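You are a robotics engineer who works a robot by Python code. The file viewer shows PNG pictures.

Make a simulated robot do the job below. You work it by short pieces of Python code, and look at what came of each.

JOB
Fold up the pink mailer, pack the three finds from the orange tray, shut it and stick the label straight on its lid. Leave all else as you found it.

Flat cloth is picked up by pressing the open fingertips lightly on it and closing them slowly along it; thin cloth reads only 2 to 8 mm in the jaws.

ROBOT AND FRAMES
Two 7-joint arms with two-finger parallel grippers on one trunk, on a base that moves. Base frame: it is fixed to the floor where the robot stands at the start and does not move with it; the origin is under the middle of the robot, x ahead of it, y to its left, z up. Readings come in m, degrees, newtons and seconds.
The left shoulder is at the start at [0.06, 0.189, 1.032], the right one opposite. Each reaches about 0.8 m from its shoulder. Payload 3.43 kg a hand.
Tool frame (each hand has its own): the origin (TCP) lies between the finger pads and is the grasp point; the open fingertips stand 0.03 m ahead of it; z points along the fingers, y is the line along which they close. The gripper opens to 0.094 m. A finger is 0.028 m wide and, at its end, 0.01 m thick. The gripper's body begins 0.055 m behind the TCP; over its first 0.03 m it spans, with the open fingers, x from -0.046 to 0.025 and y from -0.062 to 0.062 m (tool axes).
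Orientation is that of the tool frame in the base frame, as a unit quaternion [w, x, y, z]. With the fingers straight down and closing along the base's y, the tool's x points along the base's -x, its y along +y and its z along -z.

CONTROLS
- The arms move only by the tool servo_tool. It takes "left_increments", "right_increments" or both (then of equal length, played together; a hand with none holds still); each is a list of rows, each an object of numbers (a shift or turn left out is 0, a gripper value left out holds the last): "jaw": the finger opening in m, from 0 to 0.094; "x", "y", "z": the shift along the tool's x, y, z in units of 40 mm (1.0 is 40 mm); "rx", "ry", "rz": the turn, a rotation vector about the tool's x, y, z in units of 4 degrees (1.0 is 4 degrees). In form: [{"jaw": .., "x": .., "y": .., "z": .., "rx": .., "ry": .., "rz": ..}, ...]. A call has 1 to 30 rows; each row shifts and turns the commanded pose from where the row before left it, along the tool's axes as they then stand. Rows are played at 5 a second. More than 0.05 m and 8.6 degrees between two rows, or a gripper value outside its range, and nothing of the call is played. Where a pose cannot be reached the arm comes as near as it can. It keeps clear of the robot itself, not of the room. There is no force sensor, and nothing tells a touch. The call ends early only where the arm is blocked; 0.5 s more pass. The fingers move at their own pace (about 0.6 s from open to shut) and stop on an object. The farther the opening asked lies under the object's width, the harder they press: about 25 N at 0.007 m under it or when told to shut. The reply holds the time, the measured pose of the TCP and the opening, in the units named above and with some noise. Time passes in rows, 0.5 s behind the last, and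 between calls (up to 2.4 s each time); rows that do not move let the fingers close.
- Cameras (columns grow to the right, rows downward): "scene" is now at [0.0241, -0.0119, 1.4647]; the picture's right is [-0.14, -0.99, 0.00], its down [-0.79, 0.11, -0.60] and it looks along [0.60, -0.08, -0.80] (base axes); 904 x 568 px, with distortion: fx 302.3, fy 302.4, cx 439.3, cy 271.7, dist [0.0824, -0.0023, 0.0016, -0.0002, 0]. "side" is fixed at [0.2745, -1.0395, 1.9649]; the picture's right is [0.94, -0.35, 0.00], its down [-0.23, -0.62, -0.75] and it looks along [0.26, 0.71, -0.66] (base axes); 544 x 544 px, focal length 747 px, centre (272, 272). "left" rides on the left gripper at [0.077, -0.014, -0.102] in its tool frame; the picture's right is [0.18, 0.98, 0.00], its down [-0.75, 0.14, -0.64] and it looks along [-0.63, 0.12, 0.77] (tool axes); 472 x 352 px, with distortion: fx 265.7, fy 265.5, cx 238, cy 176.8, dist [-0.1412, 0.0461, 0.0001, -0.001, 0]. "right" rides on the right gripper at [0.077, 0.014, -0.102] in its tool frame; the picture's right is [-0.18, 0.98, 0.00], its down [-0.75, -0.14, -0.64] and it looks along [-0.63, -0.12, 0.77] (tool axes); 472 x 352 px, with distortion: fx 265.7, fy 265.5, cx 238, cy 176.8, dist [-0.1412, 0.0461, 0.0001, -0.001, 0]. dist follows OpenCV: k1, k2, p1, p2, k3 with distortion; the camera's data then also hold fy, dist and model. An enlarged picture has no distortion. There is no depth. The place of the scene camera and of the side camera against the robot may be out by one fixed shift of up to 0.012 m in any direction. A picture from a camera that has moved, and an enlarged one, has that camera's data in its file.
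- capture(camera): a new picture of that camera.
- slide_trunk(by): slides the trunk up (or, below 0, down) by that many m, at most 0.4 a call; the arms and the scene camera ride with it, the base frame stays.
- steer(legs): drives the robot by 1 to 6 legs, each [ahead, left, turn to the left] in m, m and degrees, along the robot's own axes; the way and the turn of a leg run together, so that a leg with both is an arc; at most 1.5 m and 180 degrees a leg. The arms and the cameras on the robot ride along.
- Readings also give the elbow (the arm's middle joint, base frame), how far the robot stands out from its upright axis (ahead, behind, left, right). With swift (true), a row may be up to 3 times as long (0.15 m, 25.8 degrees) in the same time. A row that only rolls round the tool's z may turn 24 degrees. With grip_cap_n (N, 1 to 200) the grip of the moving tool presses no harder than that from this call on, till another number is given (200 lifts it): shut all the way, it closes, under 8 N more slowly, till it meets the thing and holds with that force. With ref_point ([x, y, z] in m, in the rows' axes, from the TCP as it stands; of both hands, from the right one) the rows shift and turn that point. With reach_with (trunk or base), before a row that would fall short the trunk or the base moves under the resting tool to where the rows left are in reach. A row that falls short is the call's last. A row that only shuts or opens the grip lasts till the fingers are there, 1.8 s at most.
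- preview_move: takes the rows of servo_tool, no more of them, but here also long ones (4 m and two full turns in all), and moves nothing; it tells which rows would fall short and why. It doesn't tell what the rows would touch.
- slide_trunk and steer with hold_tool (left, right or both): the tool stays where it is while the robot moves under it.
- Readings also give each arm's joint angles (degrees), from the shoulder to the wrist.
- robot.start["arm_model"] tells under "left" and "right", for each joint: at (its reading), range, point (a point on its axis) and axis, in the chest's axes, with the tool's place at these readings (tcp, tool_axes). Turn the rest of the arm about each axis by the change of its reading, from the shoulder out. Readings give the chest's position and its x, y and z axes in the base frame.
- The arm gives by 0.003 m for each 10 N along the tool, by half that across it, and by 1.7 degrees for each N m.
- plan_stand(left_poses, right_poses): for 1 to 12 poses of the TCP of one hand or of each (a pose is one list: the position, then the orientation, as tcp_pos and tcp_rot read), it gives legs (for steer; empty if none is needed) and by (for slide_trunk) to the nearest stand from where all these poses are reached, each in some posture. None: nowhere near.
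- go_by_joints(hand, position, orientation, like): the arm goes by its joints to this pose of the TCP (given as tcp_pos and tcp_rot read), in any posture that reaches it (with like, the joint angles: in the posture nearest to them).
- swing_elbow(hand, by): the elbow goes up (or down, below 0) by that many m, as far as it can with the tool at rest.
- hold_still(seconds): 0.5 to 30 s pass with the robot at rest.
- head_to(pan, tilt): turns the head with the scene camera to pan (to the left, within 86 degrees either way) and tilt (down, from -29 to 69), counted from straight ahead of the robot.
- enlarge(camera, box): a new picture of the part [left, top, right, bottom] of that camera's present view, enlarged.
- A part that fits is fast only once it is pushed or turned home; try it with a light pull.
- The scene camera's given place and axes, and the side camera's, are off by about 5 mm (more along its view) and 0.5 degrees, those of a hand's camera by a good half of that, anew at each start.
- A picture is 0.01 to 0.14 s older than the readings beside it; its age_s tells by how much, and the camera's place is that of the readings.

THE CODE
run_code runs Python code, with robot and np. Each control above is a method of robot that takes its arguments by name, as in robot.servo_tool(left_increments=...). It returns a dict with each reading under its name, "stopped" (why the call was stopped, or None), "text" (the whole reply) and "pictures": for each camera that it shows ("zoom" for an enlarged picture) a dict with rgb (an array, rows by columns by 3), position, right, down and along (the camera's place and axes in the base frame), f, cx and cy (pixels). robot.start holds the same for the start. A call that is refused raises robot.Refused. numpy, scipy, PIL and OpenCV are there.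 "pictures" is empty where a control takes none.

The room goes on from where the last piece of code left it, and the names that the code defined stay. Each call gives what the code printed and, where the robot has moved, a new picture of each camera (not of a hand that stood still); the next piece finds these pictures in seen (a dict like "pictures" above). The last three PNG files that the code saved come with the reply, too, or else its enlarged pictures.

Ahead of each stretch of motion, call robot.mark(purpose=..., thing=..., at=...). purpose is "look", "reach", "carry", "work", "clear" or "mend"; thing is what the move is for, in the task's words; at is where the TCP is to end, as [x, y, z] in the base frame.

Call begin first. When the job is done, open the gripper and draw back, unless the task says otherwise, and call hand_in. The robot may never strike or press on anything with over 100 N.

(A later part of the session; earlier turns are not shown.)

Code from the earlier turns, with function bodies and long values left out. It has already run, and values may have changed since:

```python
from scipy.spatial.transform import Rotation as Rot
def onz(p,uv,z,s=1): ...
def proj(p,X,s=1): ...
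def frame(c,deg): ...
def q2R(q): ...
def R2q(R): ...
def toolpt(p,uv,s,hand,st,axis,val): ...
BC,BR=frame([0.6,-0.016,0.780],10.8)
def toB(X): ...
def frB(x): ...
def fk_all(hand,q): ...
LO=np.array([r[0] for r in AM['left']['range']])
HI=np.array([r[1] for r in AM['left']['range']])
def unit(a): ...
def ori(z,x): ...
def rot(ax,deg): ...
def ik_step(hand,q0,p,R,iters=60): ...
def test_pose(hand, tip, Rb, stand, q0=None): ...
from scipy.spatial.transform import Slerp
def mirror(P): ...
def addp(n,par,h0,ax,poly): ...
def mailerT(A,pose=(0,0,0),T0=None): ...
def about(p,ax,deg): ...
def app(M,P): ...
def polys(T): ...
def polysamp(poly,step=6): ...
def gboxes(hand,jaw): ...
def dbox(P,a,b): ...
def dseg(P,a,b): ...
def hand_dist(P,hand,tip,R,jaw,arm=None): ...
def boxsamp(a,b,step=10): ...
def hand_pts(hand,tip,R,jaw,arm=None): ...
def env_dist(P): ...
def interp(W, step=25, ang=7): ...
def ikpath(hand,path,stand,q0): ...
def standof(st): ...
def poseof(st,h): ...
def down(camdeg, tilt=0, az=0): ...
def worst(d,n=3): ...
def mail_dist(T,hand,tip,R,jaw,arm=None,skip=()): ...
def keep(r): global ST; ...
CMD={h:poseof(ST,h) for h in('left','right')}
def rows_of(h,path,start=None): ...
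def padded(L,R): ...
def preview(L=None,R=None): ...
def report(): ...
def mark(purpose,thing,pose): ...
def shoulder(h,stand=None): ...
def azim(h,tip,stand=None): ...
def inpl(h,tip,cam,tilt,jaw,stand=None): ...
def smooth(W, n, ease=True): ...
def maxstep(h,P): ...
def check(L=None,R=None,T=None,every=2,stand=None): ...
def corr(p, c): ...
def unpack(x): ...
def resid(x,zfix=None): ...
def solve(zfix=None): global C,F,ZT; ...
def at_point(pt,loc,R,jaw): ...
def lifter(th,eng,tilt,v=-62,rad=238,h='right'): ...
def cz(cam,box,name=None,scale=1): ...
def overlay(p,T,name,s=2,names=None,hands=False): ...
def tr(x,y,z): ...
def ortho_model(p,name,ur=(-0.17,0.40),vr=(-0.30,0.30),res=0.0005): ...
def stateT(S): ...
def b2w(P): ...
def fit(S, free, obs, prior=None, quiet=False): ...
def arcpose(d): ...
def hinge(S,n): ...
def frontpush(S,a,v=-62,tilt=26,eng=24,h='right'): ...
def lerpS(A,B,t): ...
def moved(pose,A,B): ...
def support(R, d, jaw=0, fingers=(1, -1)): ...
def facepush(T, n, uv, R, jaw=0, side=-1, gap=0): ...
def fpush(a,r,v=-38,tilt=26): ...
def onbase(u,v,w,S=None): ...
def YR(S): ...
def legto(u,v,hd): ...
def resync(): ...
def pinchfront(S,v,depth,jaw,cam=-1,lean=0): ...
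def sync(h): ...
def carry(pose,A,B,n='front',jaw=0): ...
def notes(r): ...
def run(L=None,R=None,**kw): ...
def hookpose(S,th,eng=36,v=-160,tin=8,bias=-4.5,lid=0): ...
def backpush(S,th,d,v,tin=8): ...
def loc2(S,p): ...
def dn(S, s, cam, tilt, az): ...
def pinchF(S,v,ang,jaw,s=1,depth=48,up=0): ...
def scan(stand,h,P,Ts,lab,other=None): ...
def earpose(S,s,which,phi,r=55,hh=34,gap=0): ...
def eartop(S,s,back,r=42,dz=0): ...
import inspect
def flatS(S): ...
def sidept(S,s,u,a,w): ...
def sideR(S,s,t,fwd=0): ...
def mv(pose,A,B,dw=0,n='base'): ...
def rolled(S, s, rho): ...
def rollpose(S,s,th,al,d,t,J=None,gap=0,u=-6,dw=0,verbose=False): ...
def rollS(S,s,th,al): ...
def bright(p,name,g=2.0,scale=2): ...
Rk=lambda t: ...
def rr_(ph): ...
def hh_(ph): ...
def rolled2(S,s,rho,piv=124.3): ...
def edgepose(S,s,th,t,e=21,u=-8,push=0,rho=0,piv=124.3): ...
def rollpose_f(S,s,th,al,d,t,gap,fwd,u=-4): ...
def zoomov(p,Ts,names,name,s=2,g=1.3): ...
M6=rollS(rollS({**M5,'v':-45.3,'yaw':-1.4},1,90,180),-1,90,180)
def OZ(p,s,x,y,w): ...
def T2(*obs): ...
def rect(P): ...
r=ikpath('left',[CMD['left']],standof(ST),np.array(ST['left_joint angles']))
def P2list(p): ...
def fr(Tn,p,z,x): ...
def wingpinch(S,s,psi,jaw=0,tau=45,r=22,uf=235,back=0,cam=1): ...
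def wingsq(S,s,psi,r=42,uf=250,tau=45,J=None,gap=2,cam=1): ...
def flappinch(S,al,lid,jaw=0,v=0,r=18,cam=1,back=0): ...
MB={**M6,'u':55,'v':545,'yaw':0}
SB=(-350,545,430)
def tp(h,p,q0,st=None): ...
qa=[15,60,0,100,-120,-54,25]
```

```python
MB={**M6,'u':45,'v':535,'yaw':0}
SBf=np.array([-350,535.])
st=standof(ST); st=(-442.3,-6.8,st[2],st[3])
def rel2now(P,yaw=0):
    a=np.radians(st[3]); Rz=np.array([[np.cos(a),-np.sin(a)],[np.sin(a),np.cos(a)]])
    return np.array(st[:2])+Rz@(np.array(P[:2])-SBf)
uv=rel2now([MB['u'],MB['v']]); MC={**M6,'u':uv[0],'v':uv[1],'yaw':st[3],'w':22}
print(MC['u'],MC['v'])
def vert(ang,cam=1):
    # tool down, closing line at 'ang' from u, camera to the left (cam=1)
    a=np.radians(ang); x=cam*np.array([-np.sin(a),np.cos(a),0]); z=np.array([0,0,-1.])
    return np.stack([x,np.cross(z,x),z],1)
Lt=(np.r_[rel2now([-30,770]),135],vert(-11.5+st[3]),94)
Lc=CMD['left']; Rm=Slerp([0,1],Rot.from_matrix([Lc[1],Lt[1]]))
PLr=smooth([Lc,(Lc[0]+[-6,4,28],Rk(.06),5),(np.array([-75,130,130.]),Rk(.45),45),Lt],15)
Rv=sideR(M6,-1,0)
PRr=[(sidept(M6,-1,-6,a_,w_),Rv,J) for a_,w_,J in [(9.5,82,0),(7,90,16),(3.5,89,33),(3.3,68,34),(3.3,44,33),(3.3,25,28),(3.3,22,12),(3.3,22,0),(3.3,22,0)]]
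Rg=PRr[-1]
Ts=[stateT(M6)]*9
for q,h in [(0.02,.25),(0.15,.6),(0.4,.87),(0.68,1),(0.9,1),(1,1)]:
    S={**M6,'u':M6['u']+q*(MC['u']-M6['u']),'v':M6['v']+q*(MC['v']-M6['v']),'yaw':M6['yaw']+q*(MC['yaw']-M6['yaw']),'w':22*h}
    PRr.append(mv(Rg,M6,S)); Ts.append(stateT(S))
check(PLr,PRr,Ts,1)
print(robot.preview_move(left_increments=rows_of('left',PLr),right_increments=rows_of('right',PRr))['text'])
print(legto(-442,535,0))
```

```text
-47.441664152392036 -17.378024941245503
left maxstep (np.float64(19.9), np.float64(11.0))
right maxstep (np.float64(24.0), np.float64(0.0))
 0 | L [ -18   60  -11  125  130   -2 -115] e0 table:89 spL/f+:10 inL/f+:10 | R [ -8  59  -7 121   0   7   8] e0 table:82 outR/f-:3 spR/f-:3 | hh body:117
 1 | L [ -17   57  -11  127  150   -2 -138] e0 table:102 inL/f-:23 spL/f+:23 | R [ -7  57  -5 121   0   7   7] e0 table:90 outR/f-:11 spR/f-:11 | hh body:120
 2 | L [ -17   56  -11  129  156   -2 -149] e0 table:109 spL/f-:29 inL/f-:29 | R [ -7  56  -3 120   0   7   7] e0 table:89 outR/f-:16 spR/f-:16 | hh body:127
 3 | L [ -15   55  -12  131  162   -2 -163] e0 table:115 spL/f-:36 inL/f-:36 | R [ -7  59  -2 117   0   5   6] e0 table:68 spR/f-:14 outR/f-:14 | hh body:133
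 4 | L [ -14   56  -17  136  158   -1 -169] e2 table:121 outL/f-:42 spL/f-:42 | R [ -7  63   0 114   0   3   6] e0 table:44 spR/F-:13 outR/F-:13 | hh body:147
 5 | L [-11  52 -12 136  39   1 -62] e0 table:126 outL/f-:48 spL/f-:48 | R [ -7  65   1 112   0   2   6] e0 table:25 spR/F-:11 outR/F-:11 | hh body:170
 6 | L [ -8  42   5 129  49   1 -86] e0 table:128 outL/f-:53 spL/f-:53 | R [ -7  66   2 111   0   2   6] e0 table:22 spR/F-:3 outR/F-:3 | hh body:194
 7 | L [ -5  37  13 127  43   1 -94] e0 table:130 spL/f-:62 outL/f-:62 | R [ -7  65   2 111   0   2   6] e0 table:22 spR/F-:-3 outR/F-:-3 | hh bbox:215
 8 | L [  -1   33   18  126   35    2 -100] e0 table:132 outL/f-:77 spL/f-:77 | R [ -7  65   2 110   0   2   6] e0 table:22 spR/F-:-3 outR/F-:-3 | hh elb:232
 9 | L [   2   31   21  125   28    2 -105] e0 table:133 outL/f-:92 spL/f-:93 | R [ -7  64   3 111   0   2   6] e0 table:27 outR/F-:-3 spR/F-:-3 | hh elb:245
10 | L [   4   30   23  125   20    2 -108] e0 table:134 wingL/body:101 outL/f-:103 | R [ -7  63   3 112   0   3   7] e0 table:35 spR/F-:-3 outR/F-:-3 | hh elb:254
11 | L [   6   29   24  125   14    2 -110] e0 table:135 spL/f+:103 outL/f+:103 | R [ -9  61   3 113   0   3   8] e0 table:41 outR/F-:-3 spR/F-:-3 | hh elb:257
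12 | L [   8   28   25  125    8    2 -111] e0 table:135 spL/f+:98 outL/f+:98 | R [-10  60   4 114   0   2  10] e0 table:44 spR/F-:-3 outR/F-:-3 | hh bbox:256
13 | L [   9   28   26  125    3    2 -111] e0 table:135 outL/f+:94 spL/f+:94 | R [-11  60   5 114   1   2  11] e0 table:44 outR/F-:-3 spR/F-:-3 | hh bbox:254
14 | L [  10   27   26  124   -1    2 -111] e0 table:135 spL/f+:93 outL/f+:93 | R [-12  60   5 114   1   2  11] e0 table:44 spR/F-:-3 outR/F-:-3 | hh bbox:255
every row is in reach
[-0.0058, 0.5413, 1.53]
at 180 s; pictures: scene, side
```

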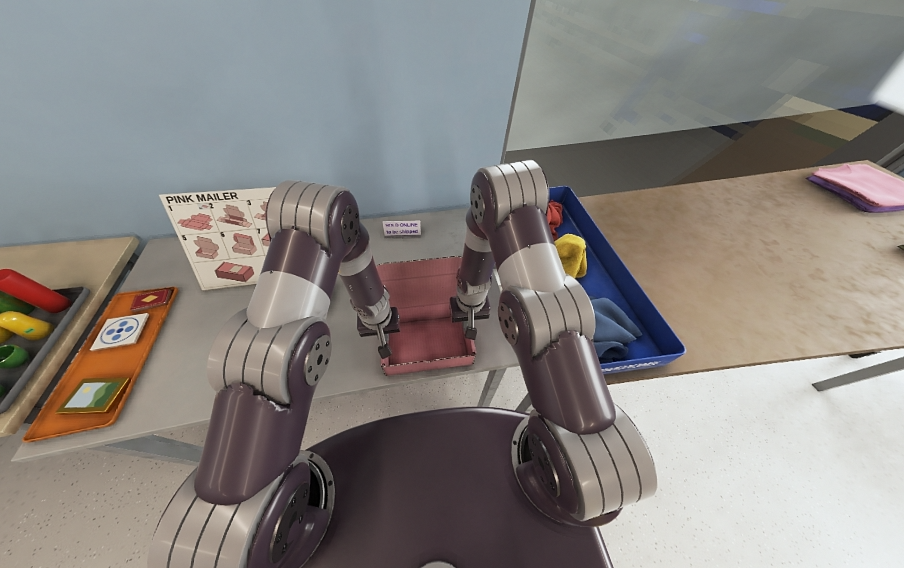

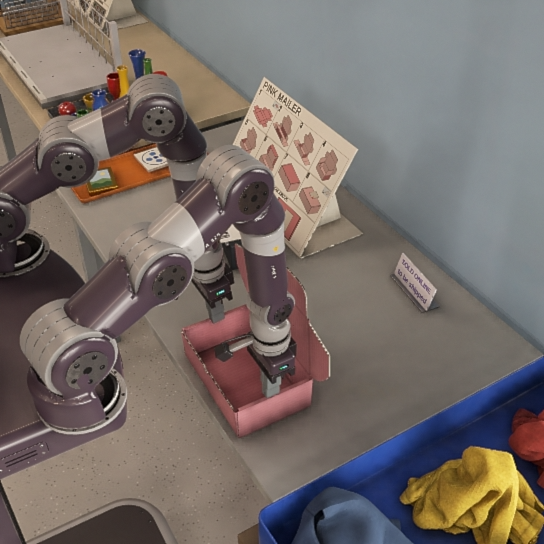

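```python
def trap(n,k=2):
    v=np.minimum(np.minimum(np.arange(n)+1,np.arange(n)[::-1]+1),k+1).astype(float)
    return np.cumsum(v)/v.sum()
def reor(P,R0,R1,k=2,start=0,end=None):
    end=end or len(P); sl=Slerp([0,1],Rot.from_matrix([R0,R1])); t=np.r_[np.zeros(start),trap(end-start,k),np.ones(len(P)-end)]
    return [(p[0],sl(min(1,x)).as_matrix(),p[2]) for p,x in zip(P,t)]
Ry8=Rot.from_euler('y',-8,degrees=True).as_matrix()
Lt=(Lt[0],Ry8@vert(-11.5+st[3]),94)
PLr=reor(smooth([Lc,(Lc[0]+[-6,4,28],Lc[1],5),(np.array([-75,130,130.]),Lc[1],45),(Lt[0],Lc[1],94)],15),Lc[1],Lt[1],1,start=1)
print(maxstep('left',PLr))
r=robot.preview_move(left_increments=rows_of('left',PLr),right_increments=rows_of('right',PRr)); print(r['text'])
assert 'every row' in r['text'] and maxstep('left',PLr)[1]<8.5
mark('reach','pink mailer',PRr[8])
run(PLr[:9],PRr[:9])
mark('carry','pink mailer',PRr[-1])
if 0.011<ST['right_opening']<0.016:
    run(PLr[9:],PRr[9:])
a=cz('side',[130,230,360,460]); b=cz('scene',[330,240,530,400])
overlay(a,stateT(MC),'s.png',2)
overlay(b,stateT(MC),'c.png',1.3)
```

```text
(np.float64(24.0), np.float64(7.8))
every row is in reach
NOTES ['stopped in row 7 (right hand): the arm was blocked; the commanded pose is now the measured one']
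!!!! STOPPED stopped in row 7 (right hand): the arm was blocked; the commanded pose is now the measured one
left tip [-46.   79.  115.9] err [ 42.1 -76.8 -16.5] rot [-4.   0.8 33.9] jaw 37.8 q [-17.0, 53.9, -10.5, 131.3, 90.3, -2.1, -97.8]
right tip [ -43.4 -166.    52.9] err [-1.  -1.2 30.9] rot [-0.1  0.5 -0.2] jaw 33.3 q [-6.8, 62.1, -2.5, 116.6, -1.4, 4.3, 8.3]
t 182.1 stand [-440.    -6.9  431.9   -1.5] stopped stopped in row 7 (right hand): the arm was blocked; the commanded pose is now the measured one
at 182 s; pictures: scene, right, left, side, s.png, c.png
```

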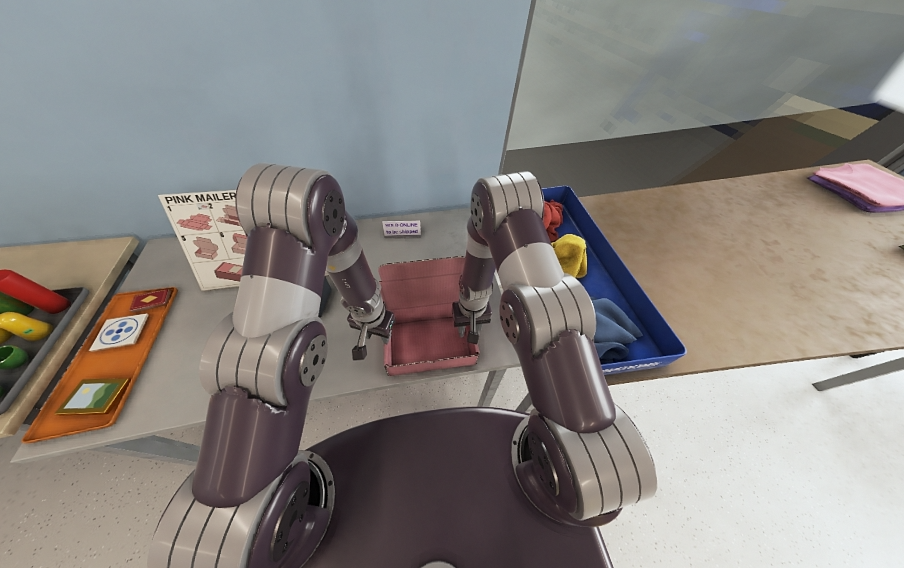

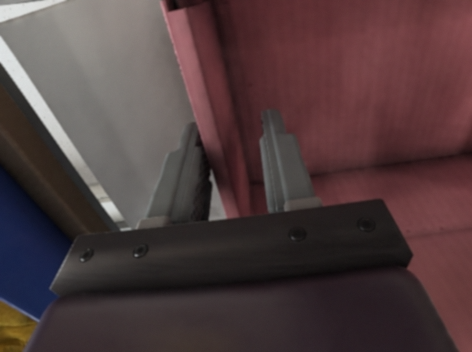

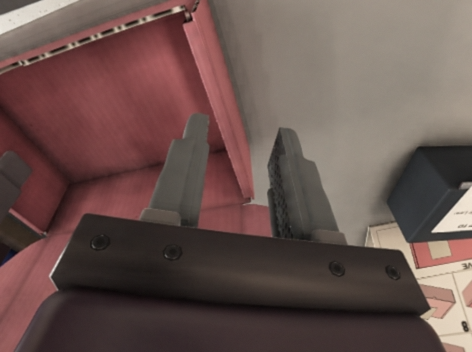

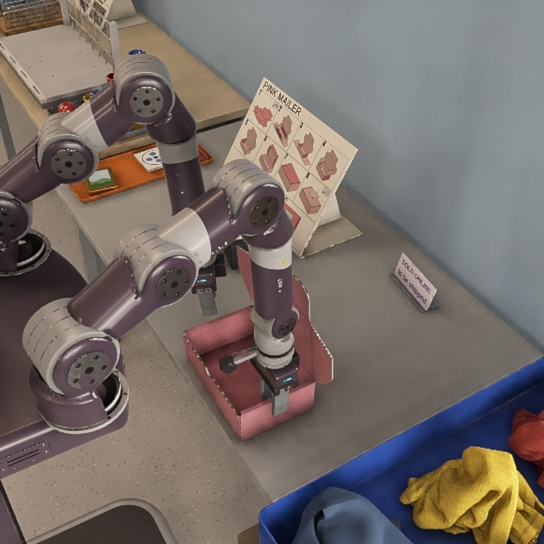

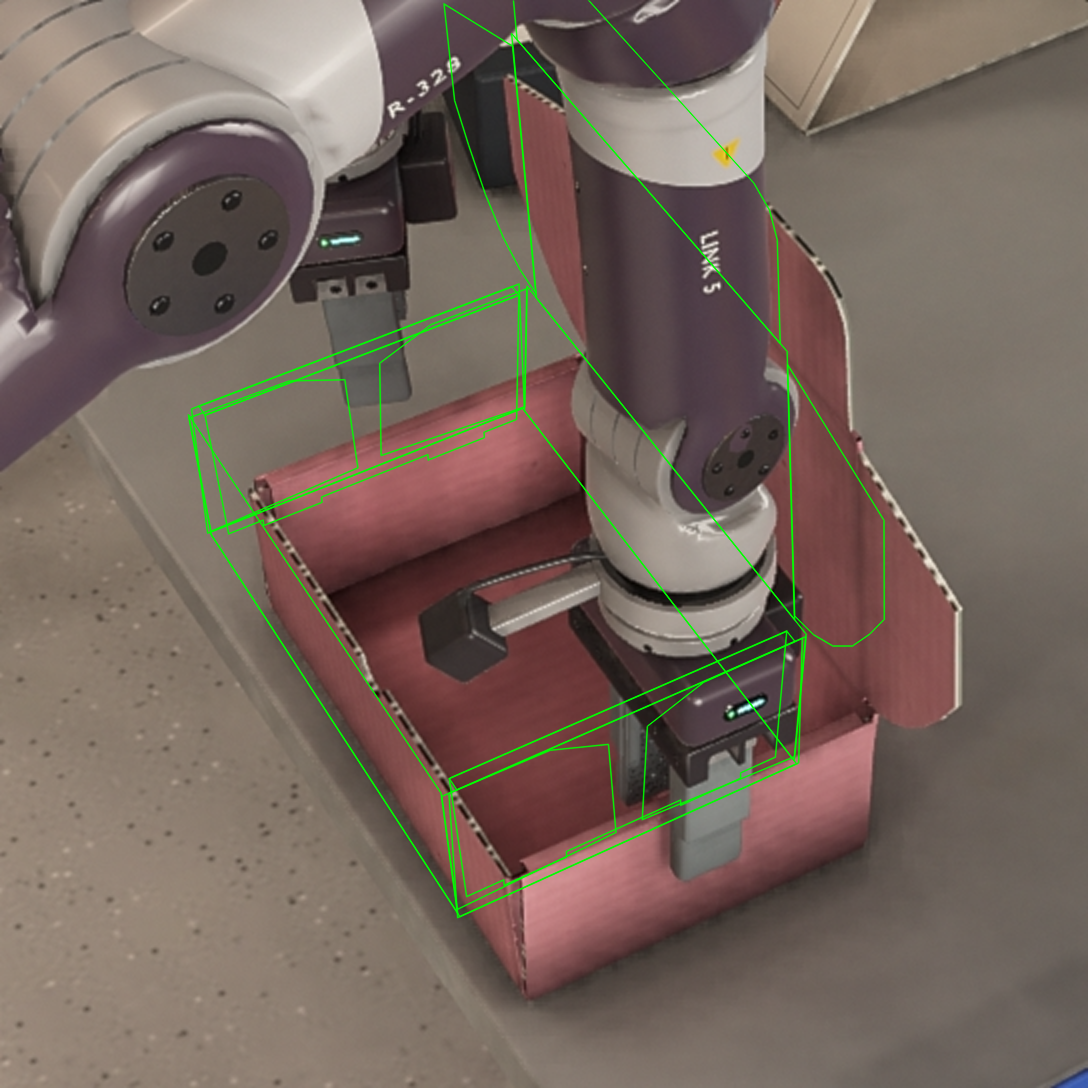

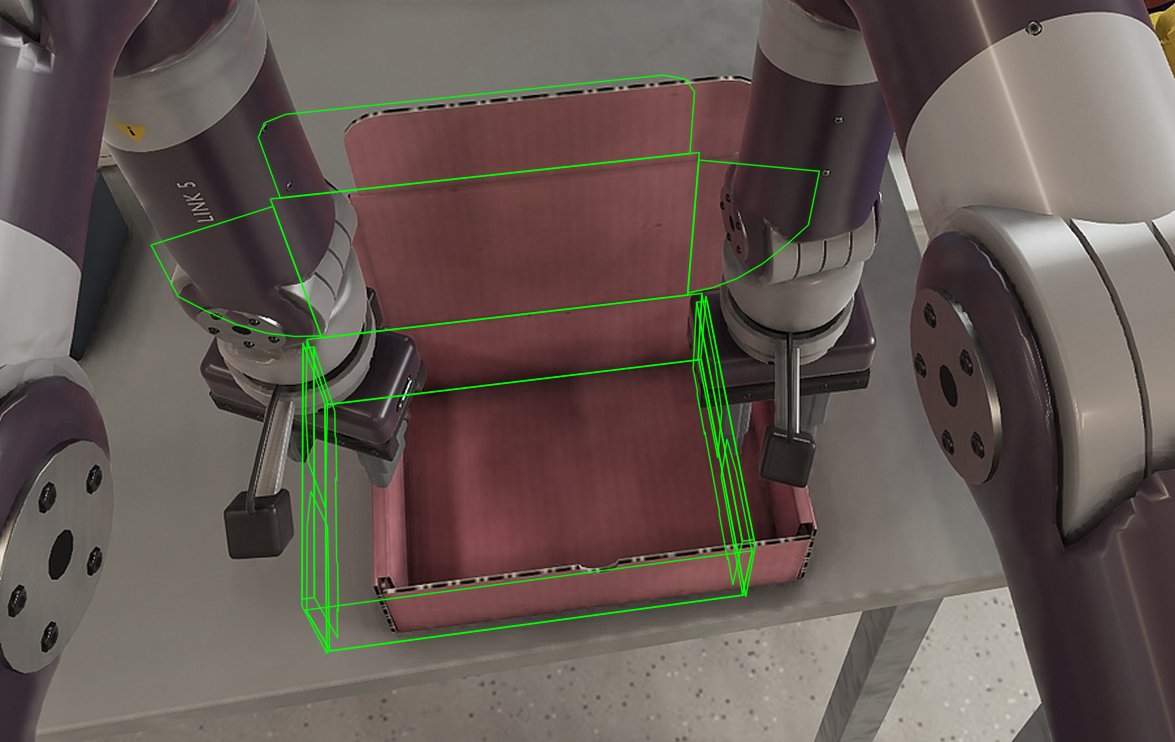

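```python
print(ST['text'][:300])
sync('right'); 
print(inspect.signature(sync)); print(CMD['left'][0],CMD['right'][0],poseof(ST,'left')[0])
ll=cz('left',[0,0,472,352]); rr=cz('right',[0,0,472,352])
obs=[(b,1.3,[('front',-157,121,383,593),('front',-157,-121,809,538),('base',-79.5,123,394,632),('base',-79.5,-123,805,579),('flap',311,107,355,195)]),
(a,2,[('front',-157,121,254,492),('front',-157,-121,511,878),('base',-79.5,-123,528,997),('base',79.5,-123,868,845),('wingR',280,-180.5,959,609)])]
M7=fit(M6,['u','v','yaw','back','lid','front'],obs)
overlay(rr,stateT(M7),'r.png',2,names=['outR','spR','inR','front'])
zr=cz('side',[222,395,262,435]); bright(zr,'s2.png',1.25,2)
zf=cz('side',[175,315,255,375]); bright(zf,'s3.png',1.6,2)
```

```text
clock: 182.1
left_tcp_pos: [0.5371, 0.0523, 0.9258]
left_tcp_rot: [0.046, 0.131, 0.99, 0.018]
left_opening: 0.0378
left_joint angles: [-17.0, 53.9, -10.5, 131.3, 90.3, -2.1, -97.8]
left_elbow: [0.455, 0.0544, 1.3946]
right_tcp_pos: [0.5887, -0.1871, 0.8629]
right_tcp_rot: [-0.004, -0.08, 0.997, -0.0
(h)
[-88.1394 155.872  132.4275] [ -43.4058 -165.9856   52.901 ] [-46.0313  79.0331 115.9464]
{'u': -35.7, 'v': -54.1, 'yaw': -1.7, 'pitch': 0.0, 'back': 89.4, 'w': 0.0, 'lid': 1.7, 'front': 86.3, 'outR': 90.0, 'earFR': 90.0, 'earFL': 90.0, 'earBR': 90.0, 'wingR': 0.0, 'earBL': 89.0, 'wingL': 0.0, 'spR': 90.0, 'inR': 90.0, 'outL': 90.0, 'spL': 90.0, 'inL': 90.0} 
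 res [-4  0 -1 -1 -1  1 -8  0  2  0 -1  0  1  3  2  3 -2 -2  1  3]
at 182 s; pictures: r.png, s2.png, s3.png
```

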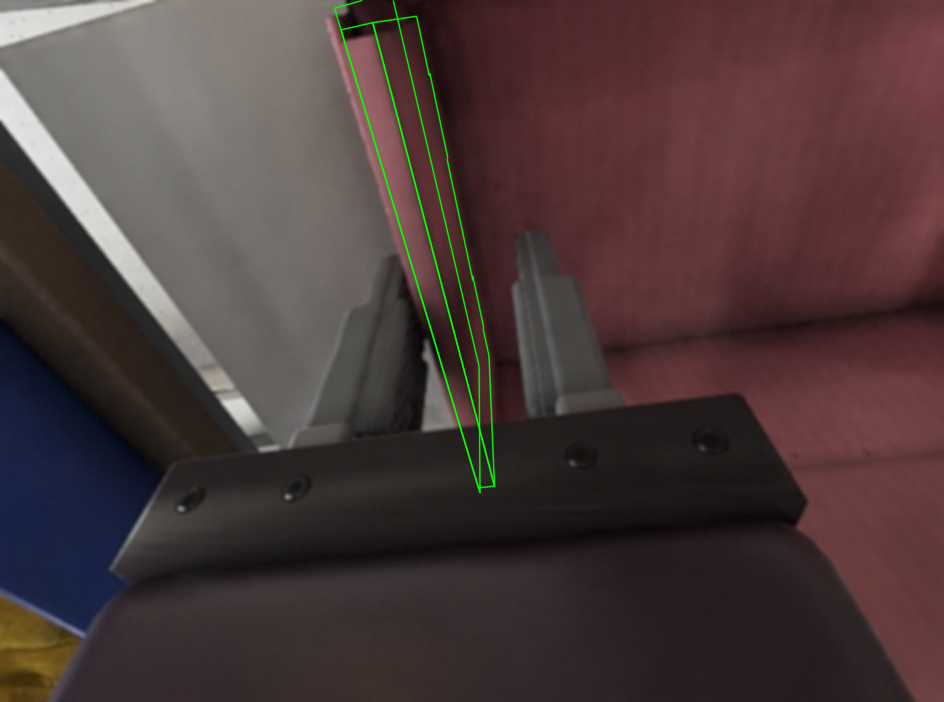

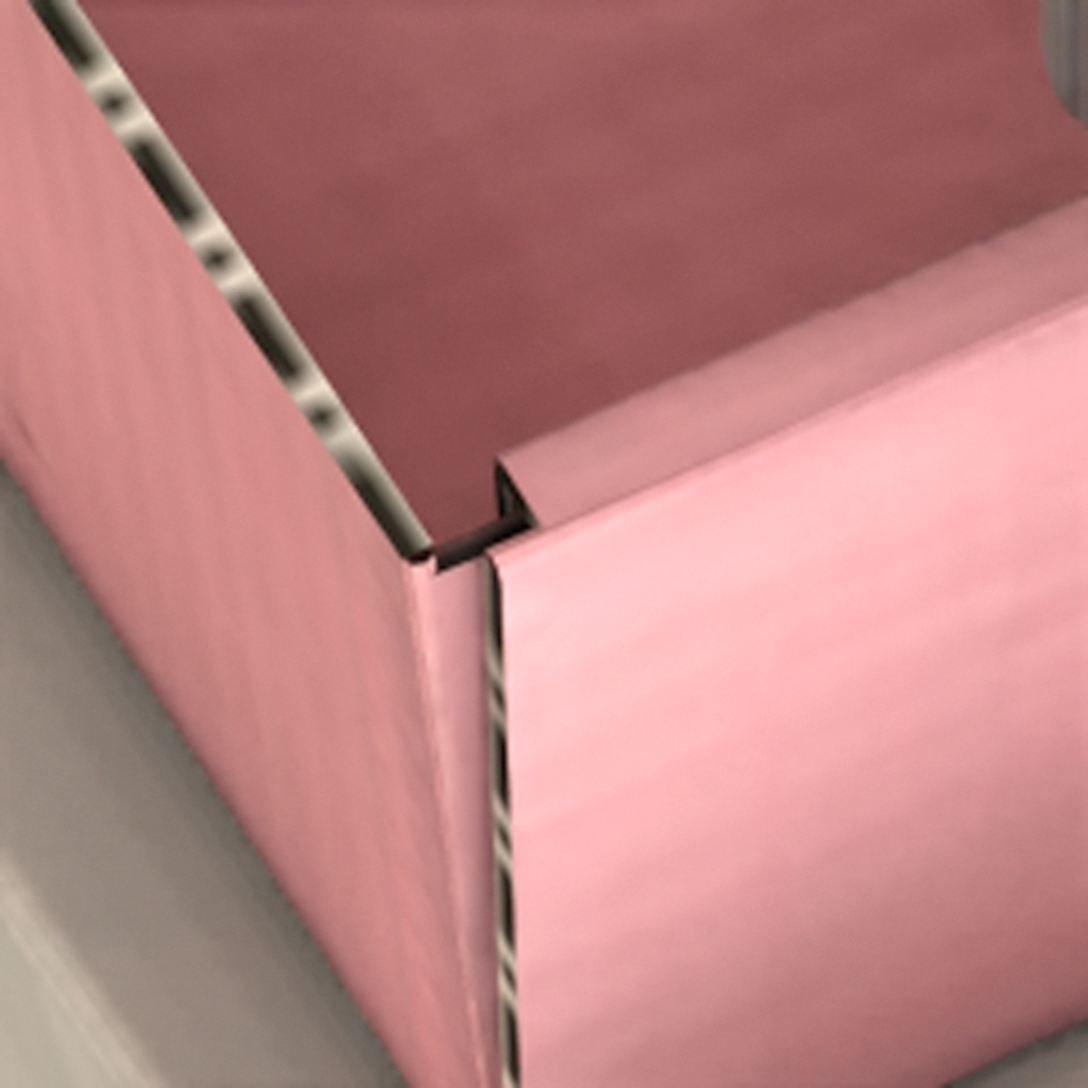

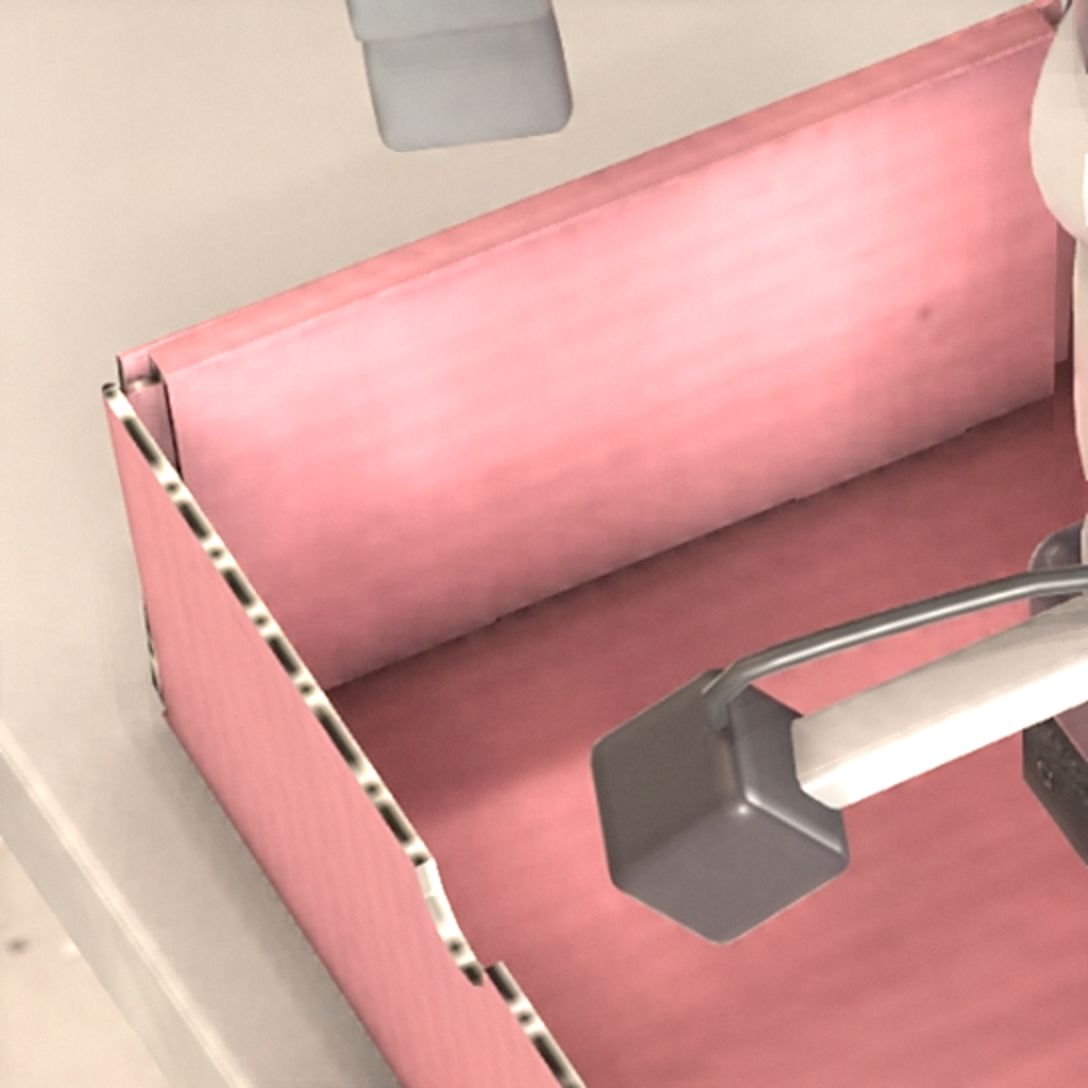

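```python
sync('left'); sync('right')
M6.update(u=-35.0,v=-53.8,yaw=-1.6,back=88,lid=3.5,front=87)
MB={**M6,'u':45,'v':535,'yaw':0}
MC={**M6,'u':uv[0],'v':uv[1],'yaw':st[3],'w':22}
Lc=CMD['left']
PLr=reor(smooth([(Lc[0],Lc[1],40),(np.array([-78,135,130.]),Lc[1],60),(Lt[0],Lc[1],94)],12),Lc[1],Lt[1],1)
Rv=sideR(M6,-1,0)
PRr=[(sidept(M6,-1,-6,a_,w_),Rv,J) for a_,w_,J in [(10,56,42),(4.5,55,42),(3.3,40,42),(3.3,24,34),(3.3,22,14),(3.3,22,0),(3.3,22,0)]]
print(maxstep('left',PLr),maxstep('right',PRr))
assert maxstep('left',PLr)[1]<8.5
mark('mend','pink mailer',PRr[-1])
run(PLr[:7],PRr)
if ST['stopped'] is None and 0.011<ST['right_opening']<0.016:
    Rg=PRr[-1]; P2=[]
    for q,h in [(0.02,.25),(0.15,.6),(0.4,.87),(0.68,1),(0.9,1),(1,1)]:
        S={**M6,'u':M6['u']+q*(MC['u']-M6['u']),'v':M6['v']+q*(MC['v']-M6['v']),'yaw':M6['yaw']+q*(MC['yaw']-M6['yaw']),'w':22*h}
        P2.append(mv(Rg,M6,S))
    mark('carry','pink mailer',P2[-1])
    run(PLr[7:]+[PLr[-1]],P2)
a=cz('side',[130,230,360,460]); b=cz('scene',[330,240,530,400])
overlay(a,stateT(MC),'s.png',2)
overlay(b,stateT(MC),'c.png',1.3)
```

```text
(np.float64(20.8), np.float64(7.0)) (np.float64(16.0), np.float64(0.5))
left tip [-92.6 165.5 132.8] err [0.3 0.1 0.1] rot [-0. -0.  0.] jaw 73.1 q [-2.2, 15.8, 41.1, 117.4, 35.0, -1.7, -102.8]
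right tip [ -43.6 -172.    24.1] err [0.8 1.2 2.1] rot [-0.1  0.1 -0. ] jaw 13.1 q [-5.7, 64.7, -1.4, 114.5, -3.4, 2.2, 9.1]
t 183.9 stand [-443.1   -5.8  422.1   -1.5] stopped None
left tip [-116.9  220.9  135.6] err [-0.7  1.4  0.6] rot [ 0.2 -0.1  0.1] jaw 93.7 q [11.1, -6.8, 68.5, 105.9, 14.1, 4.6, -126.5]
right tip [ -55.6 -136.1   42.7] err [ 1.1  0.8 -1.3] rot [-0.  -0.2 -0.2] jaw 13.1 q [-11.9, 60.4, -0.3, 118.2, -2.5, 1.3, 14.5]
t 186.0 stand [-442.9   -5.6  422.1   -1.5] stopped None
at 186 s; pictures: scene, right, left, side, s.png, c.png
```

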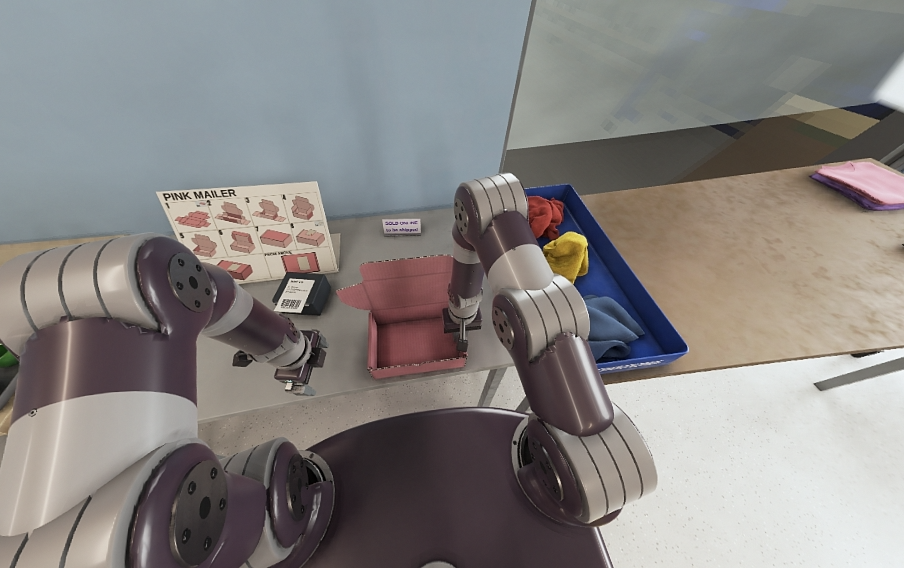

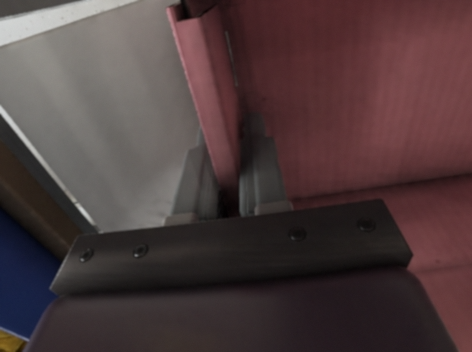

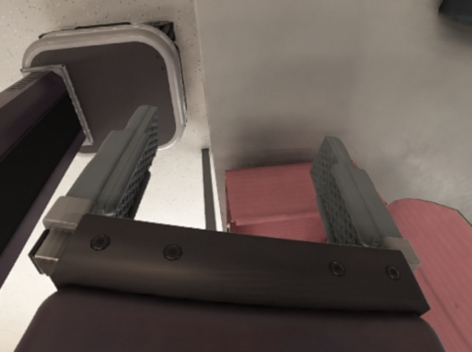

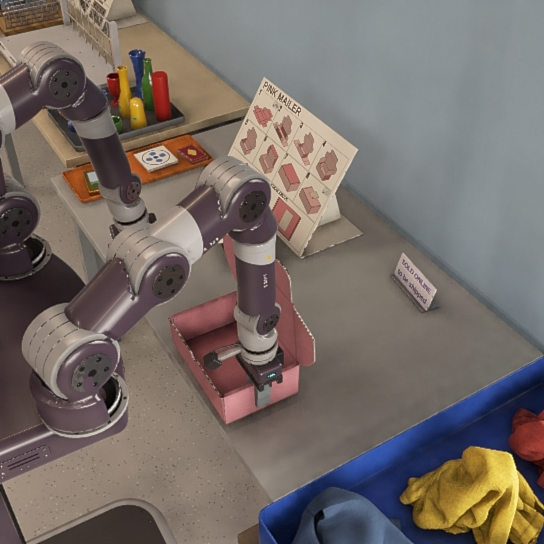

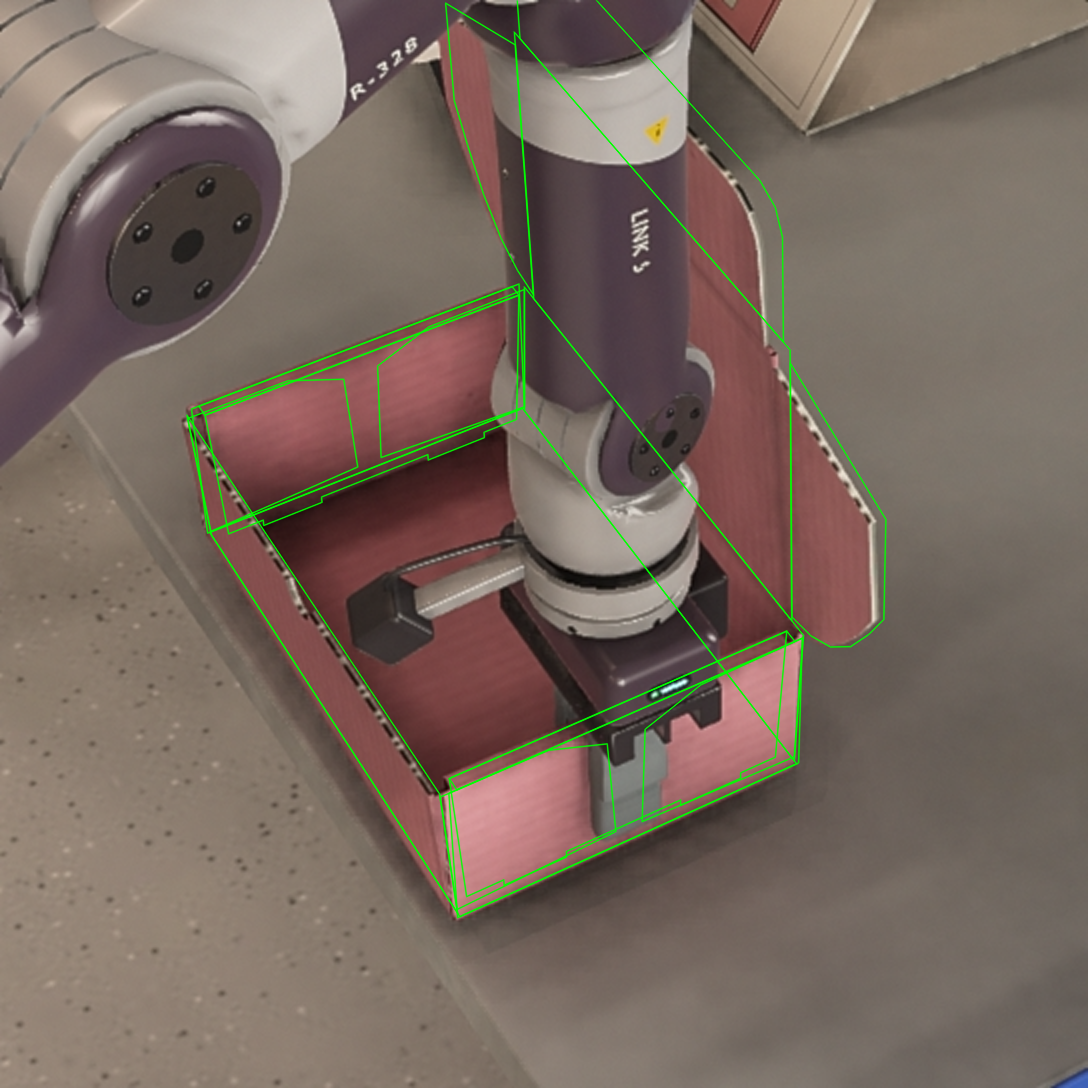

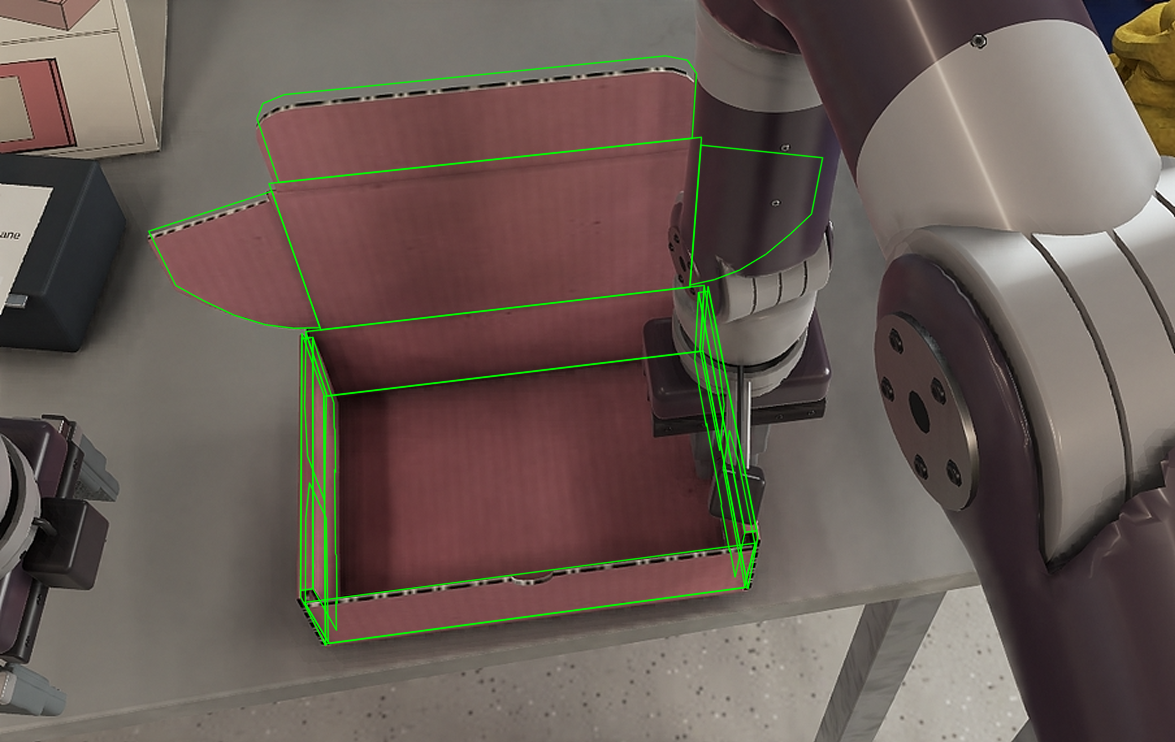

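```python
print(toB(np.array(ST['left_elbow'])),toB(np.array(ST['right_elbow'])),ST['stands out'])
ll=cz('left',[0,0,472,352],'l.png',2)
for z in (0.15,0.25,0.35):
    print(z,[toB(onz(ll,q,z,2)).round(0) for q in [(372,200),(150,128),(185,285)]])
sc=cz('scene',[0,300,330,560],'c.png',1.2)
sd=cz('side',[0,120,300,420],'s.png',2)
```

```text
[-243.2323  202.667   624.6   ] [ -97.965  -145.3172  546.4   ] [0.443, 0.251, 0.338, 0.266]
0.15 [array([-221.,  -37., -630.]), array([-554.,  117., -630.]), array([-621., -173., -630.])]
0.25 [array([-211.,    0., -530.]), array([-507.,  138., -530.]), array([-567., -120., -530.])]
0.35 [array([-201.,   38., -430.]), array([-460.,  158., -430.]), array([-512.,  -67., -430.])]
at 186 s; pictures: l.png, c.png, s.png
```

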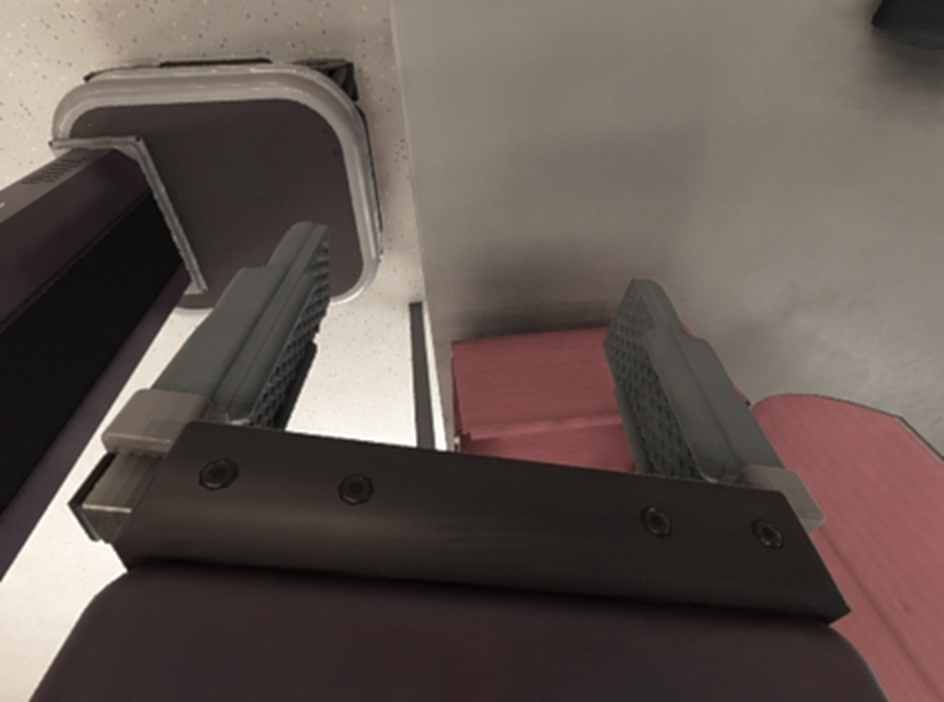

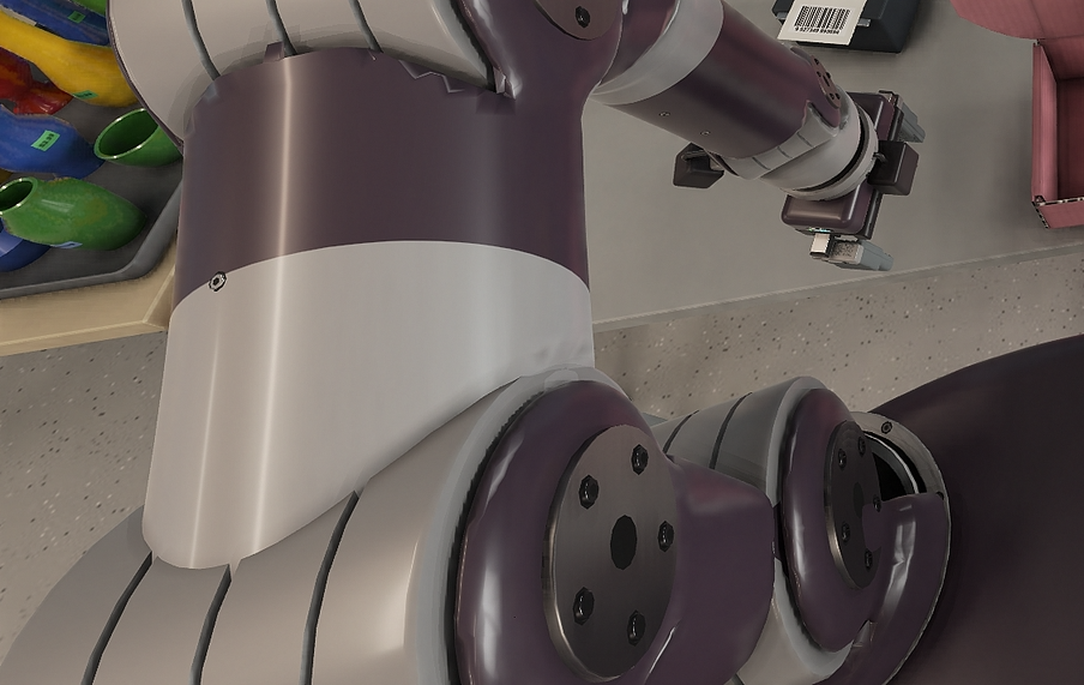

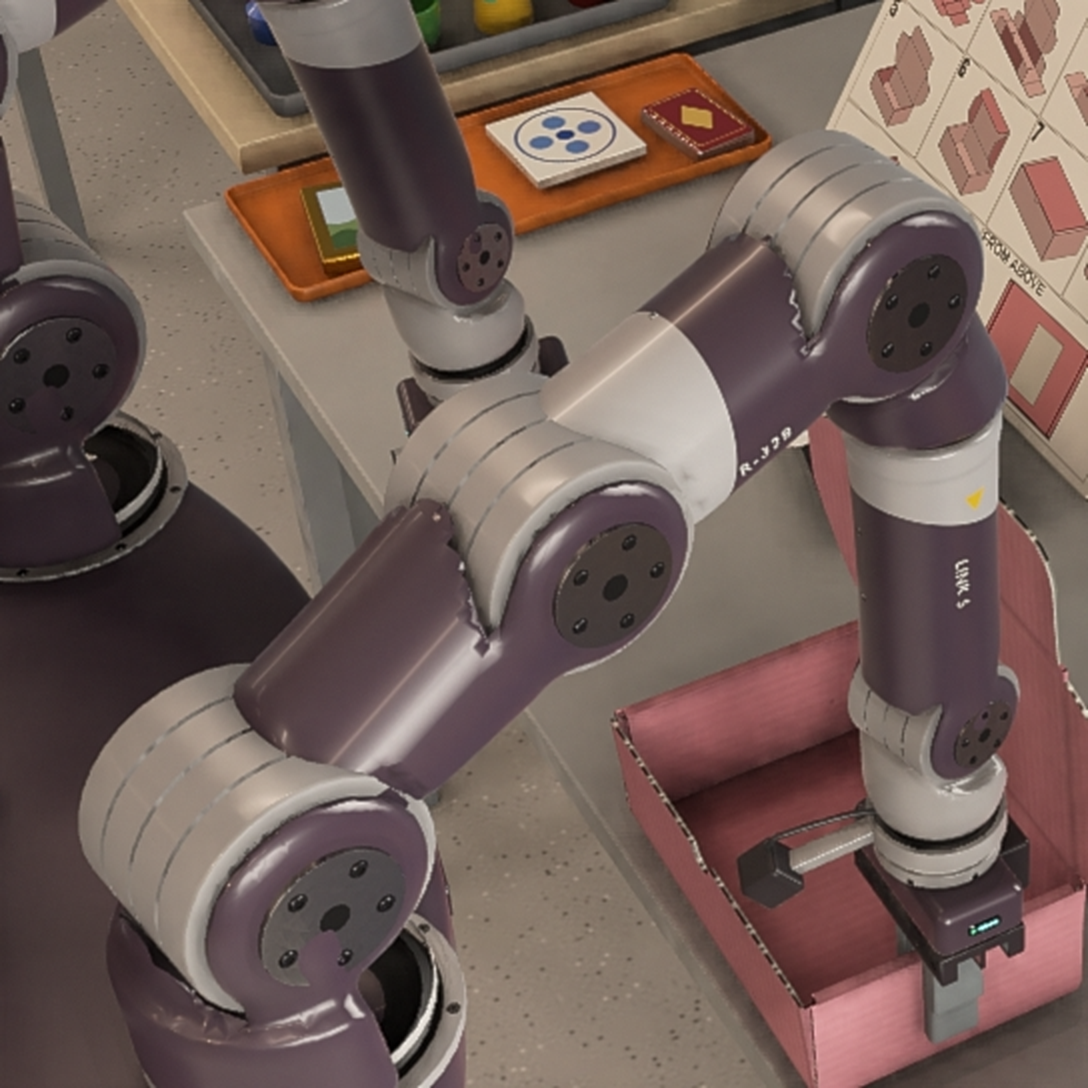

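```python
mark('carry','pink mailer',(sidept({**MB},-1,-6,3.3,22),Rv,0))
lg=legto(-443,535,0); print(lg)
r=robot.steer(legs=[lg]); keep(r); print(r['stopped'],np.round(standof(ST),1))
s_=standof(ST)
if r['stopped'] is None and abs(s_[1]-535)<15 and abs(s_[3])<2.5:
    lg=legto(-350,535,0); print(lg)
    r=robot.steer(legs=[lg]); keep(r); print(r['stopped'],np.round(standof(ST),1))
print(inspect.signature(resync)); resync(); report()
```

```text
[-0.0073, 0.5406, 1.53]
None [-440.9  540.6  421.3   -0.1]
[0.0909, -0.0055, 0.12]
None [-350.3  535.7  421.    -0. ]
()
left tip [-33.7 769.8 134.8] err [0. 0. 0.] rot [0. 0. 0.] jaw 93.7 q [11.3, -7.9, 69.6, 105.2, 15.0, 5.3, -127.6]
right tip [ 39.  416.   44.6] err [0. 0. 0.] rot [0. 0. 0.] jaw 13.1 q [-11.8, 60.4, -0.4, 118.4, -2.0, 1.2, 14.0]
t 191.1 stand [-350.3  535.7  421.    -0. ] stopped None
at 191 s; pictures: scene, right, left, side
```

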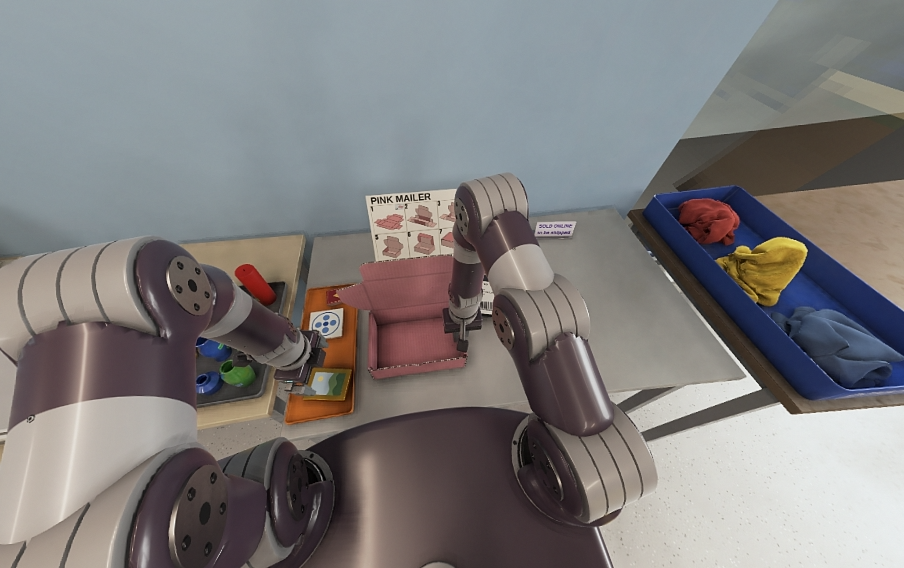

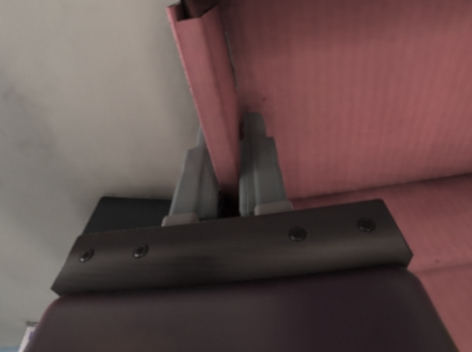

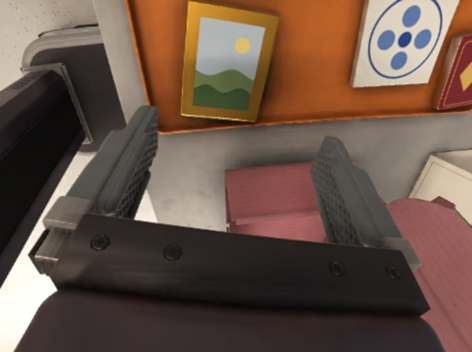

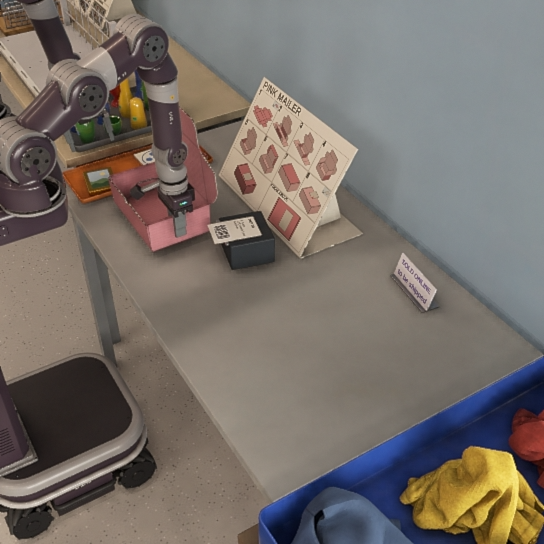

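```python
u1=cz('left',[165,0,305,140],'u1.png',2)
u2=cz('left',[335,0,472,125],'u2.png',2)
u3=cz('scene',[280,280,380,425],'u3.png',1.5)
```

```text
at 191 s; pictures: u1.png, u2.png, u3.png
```

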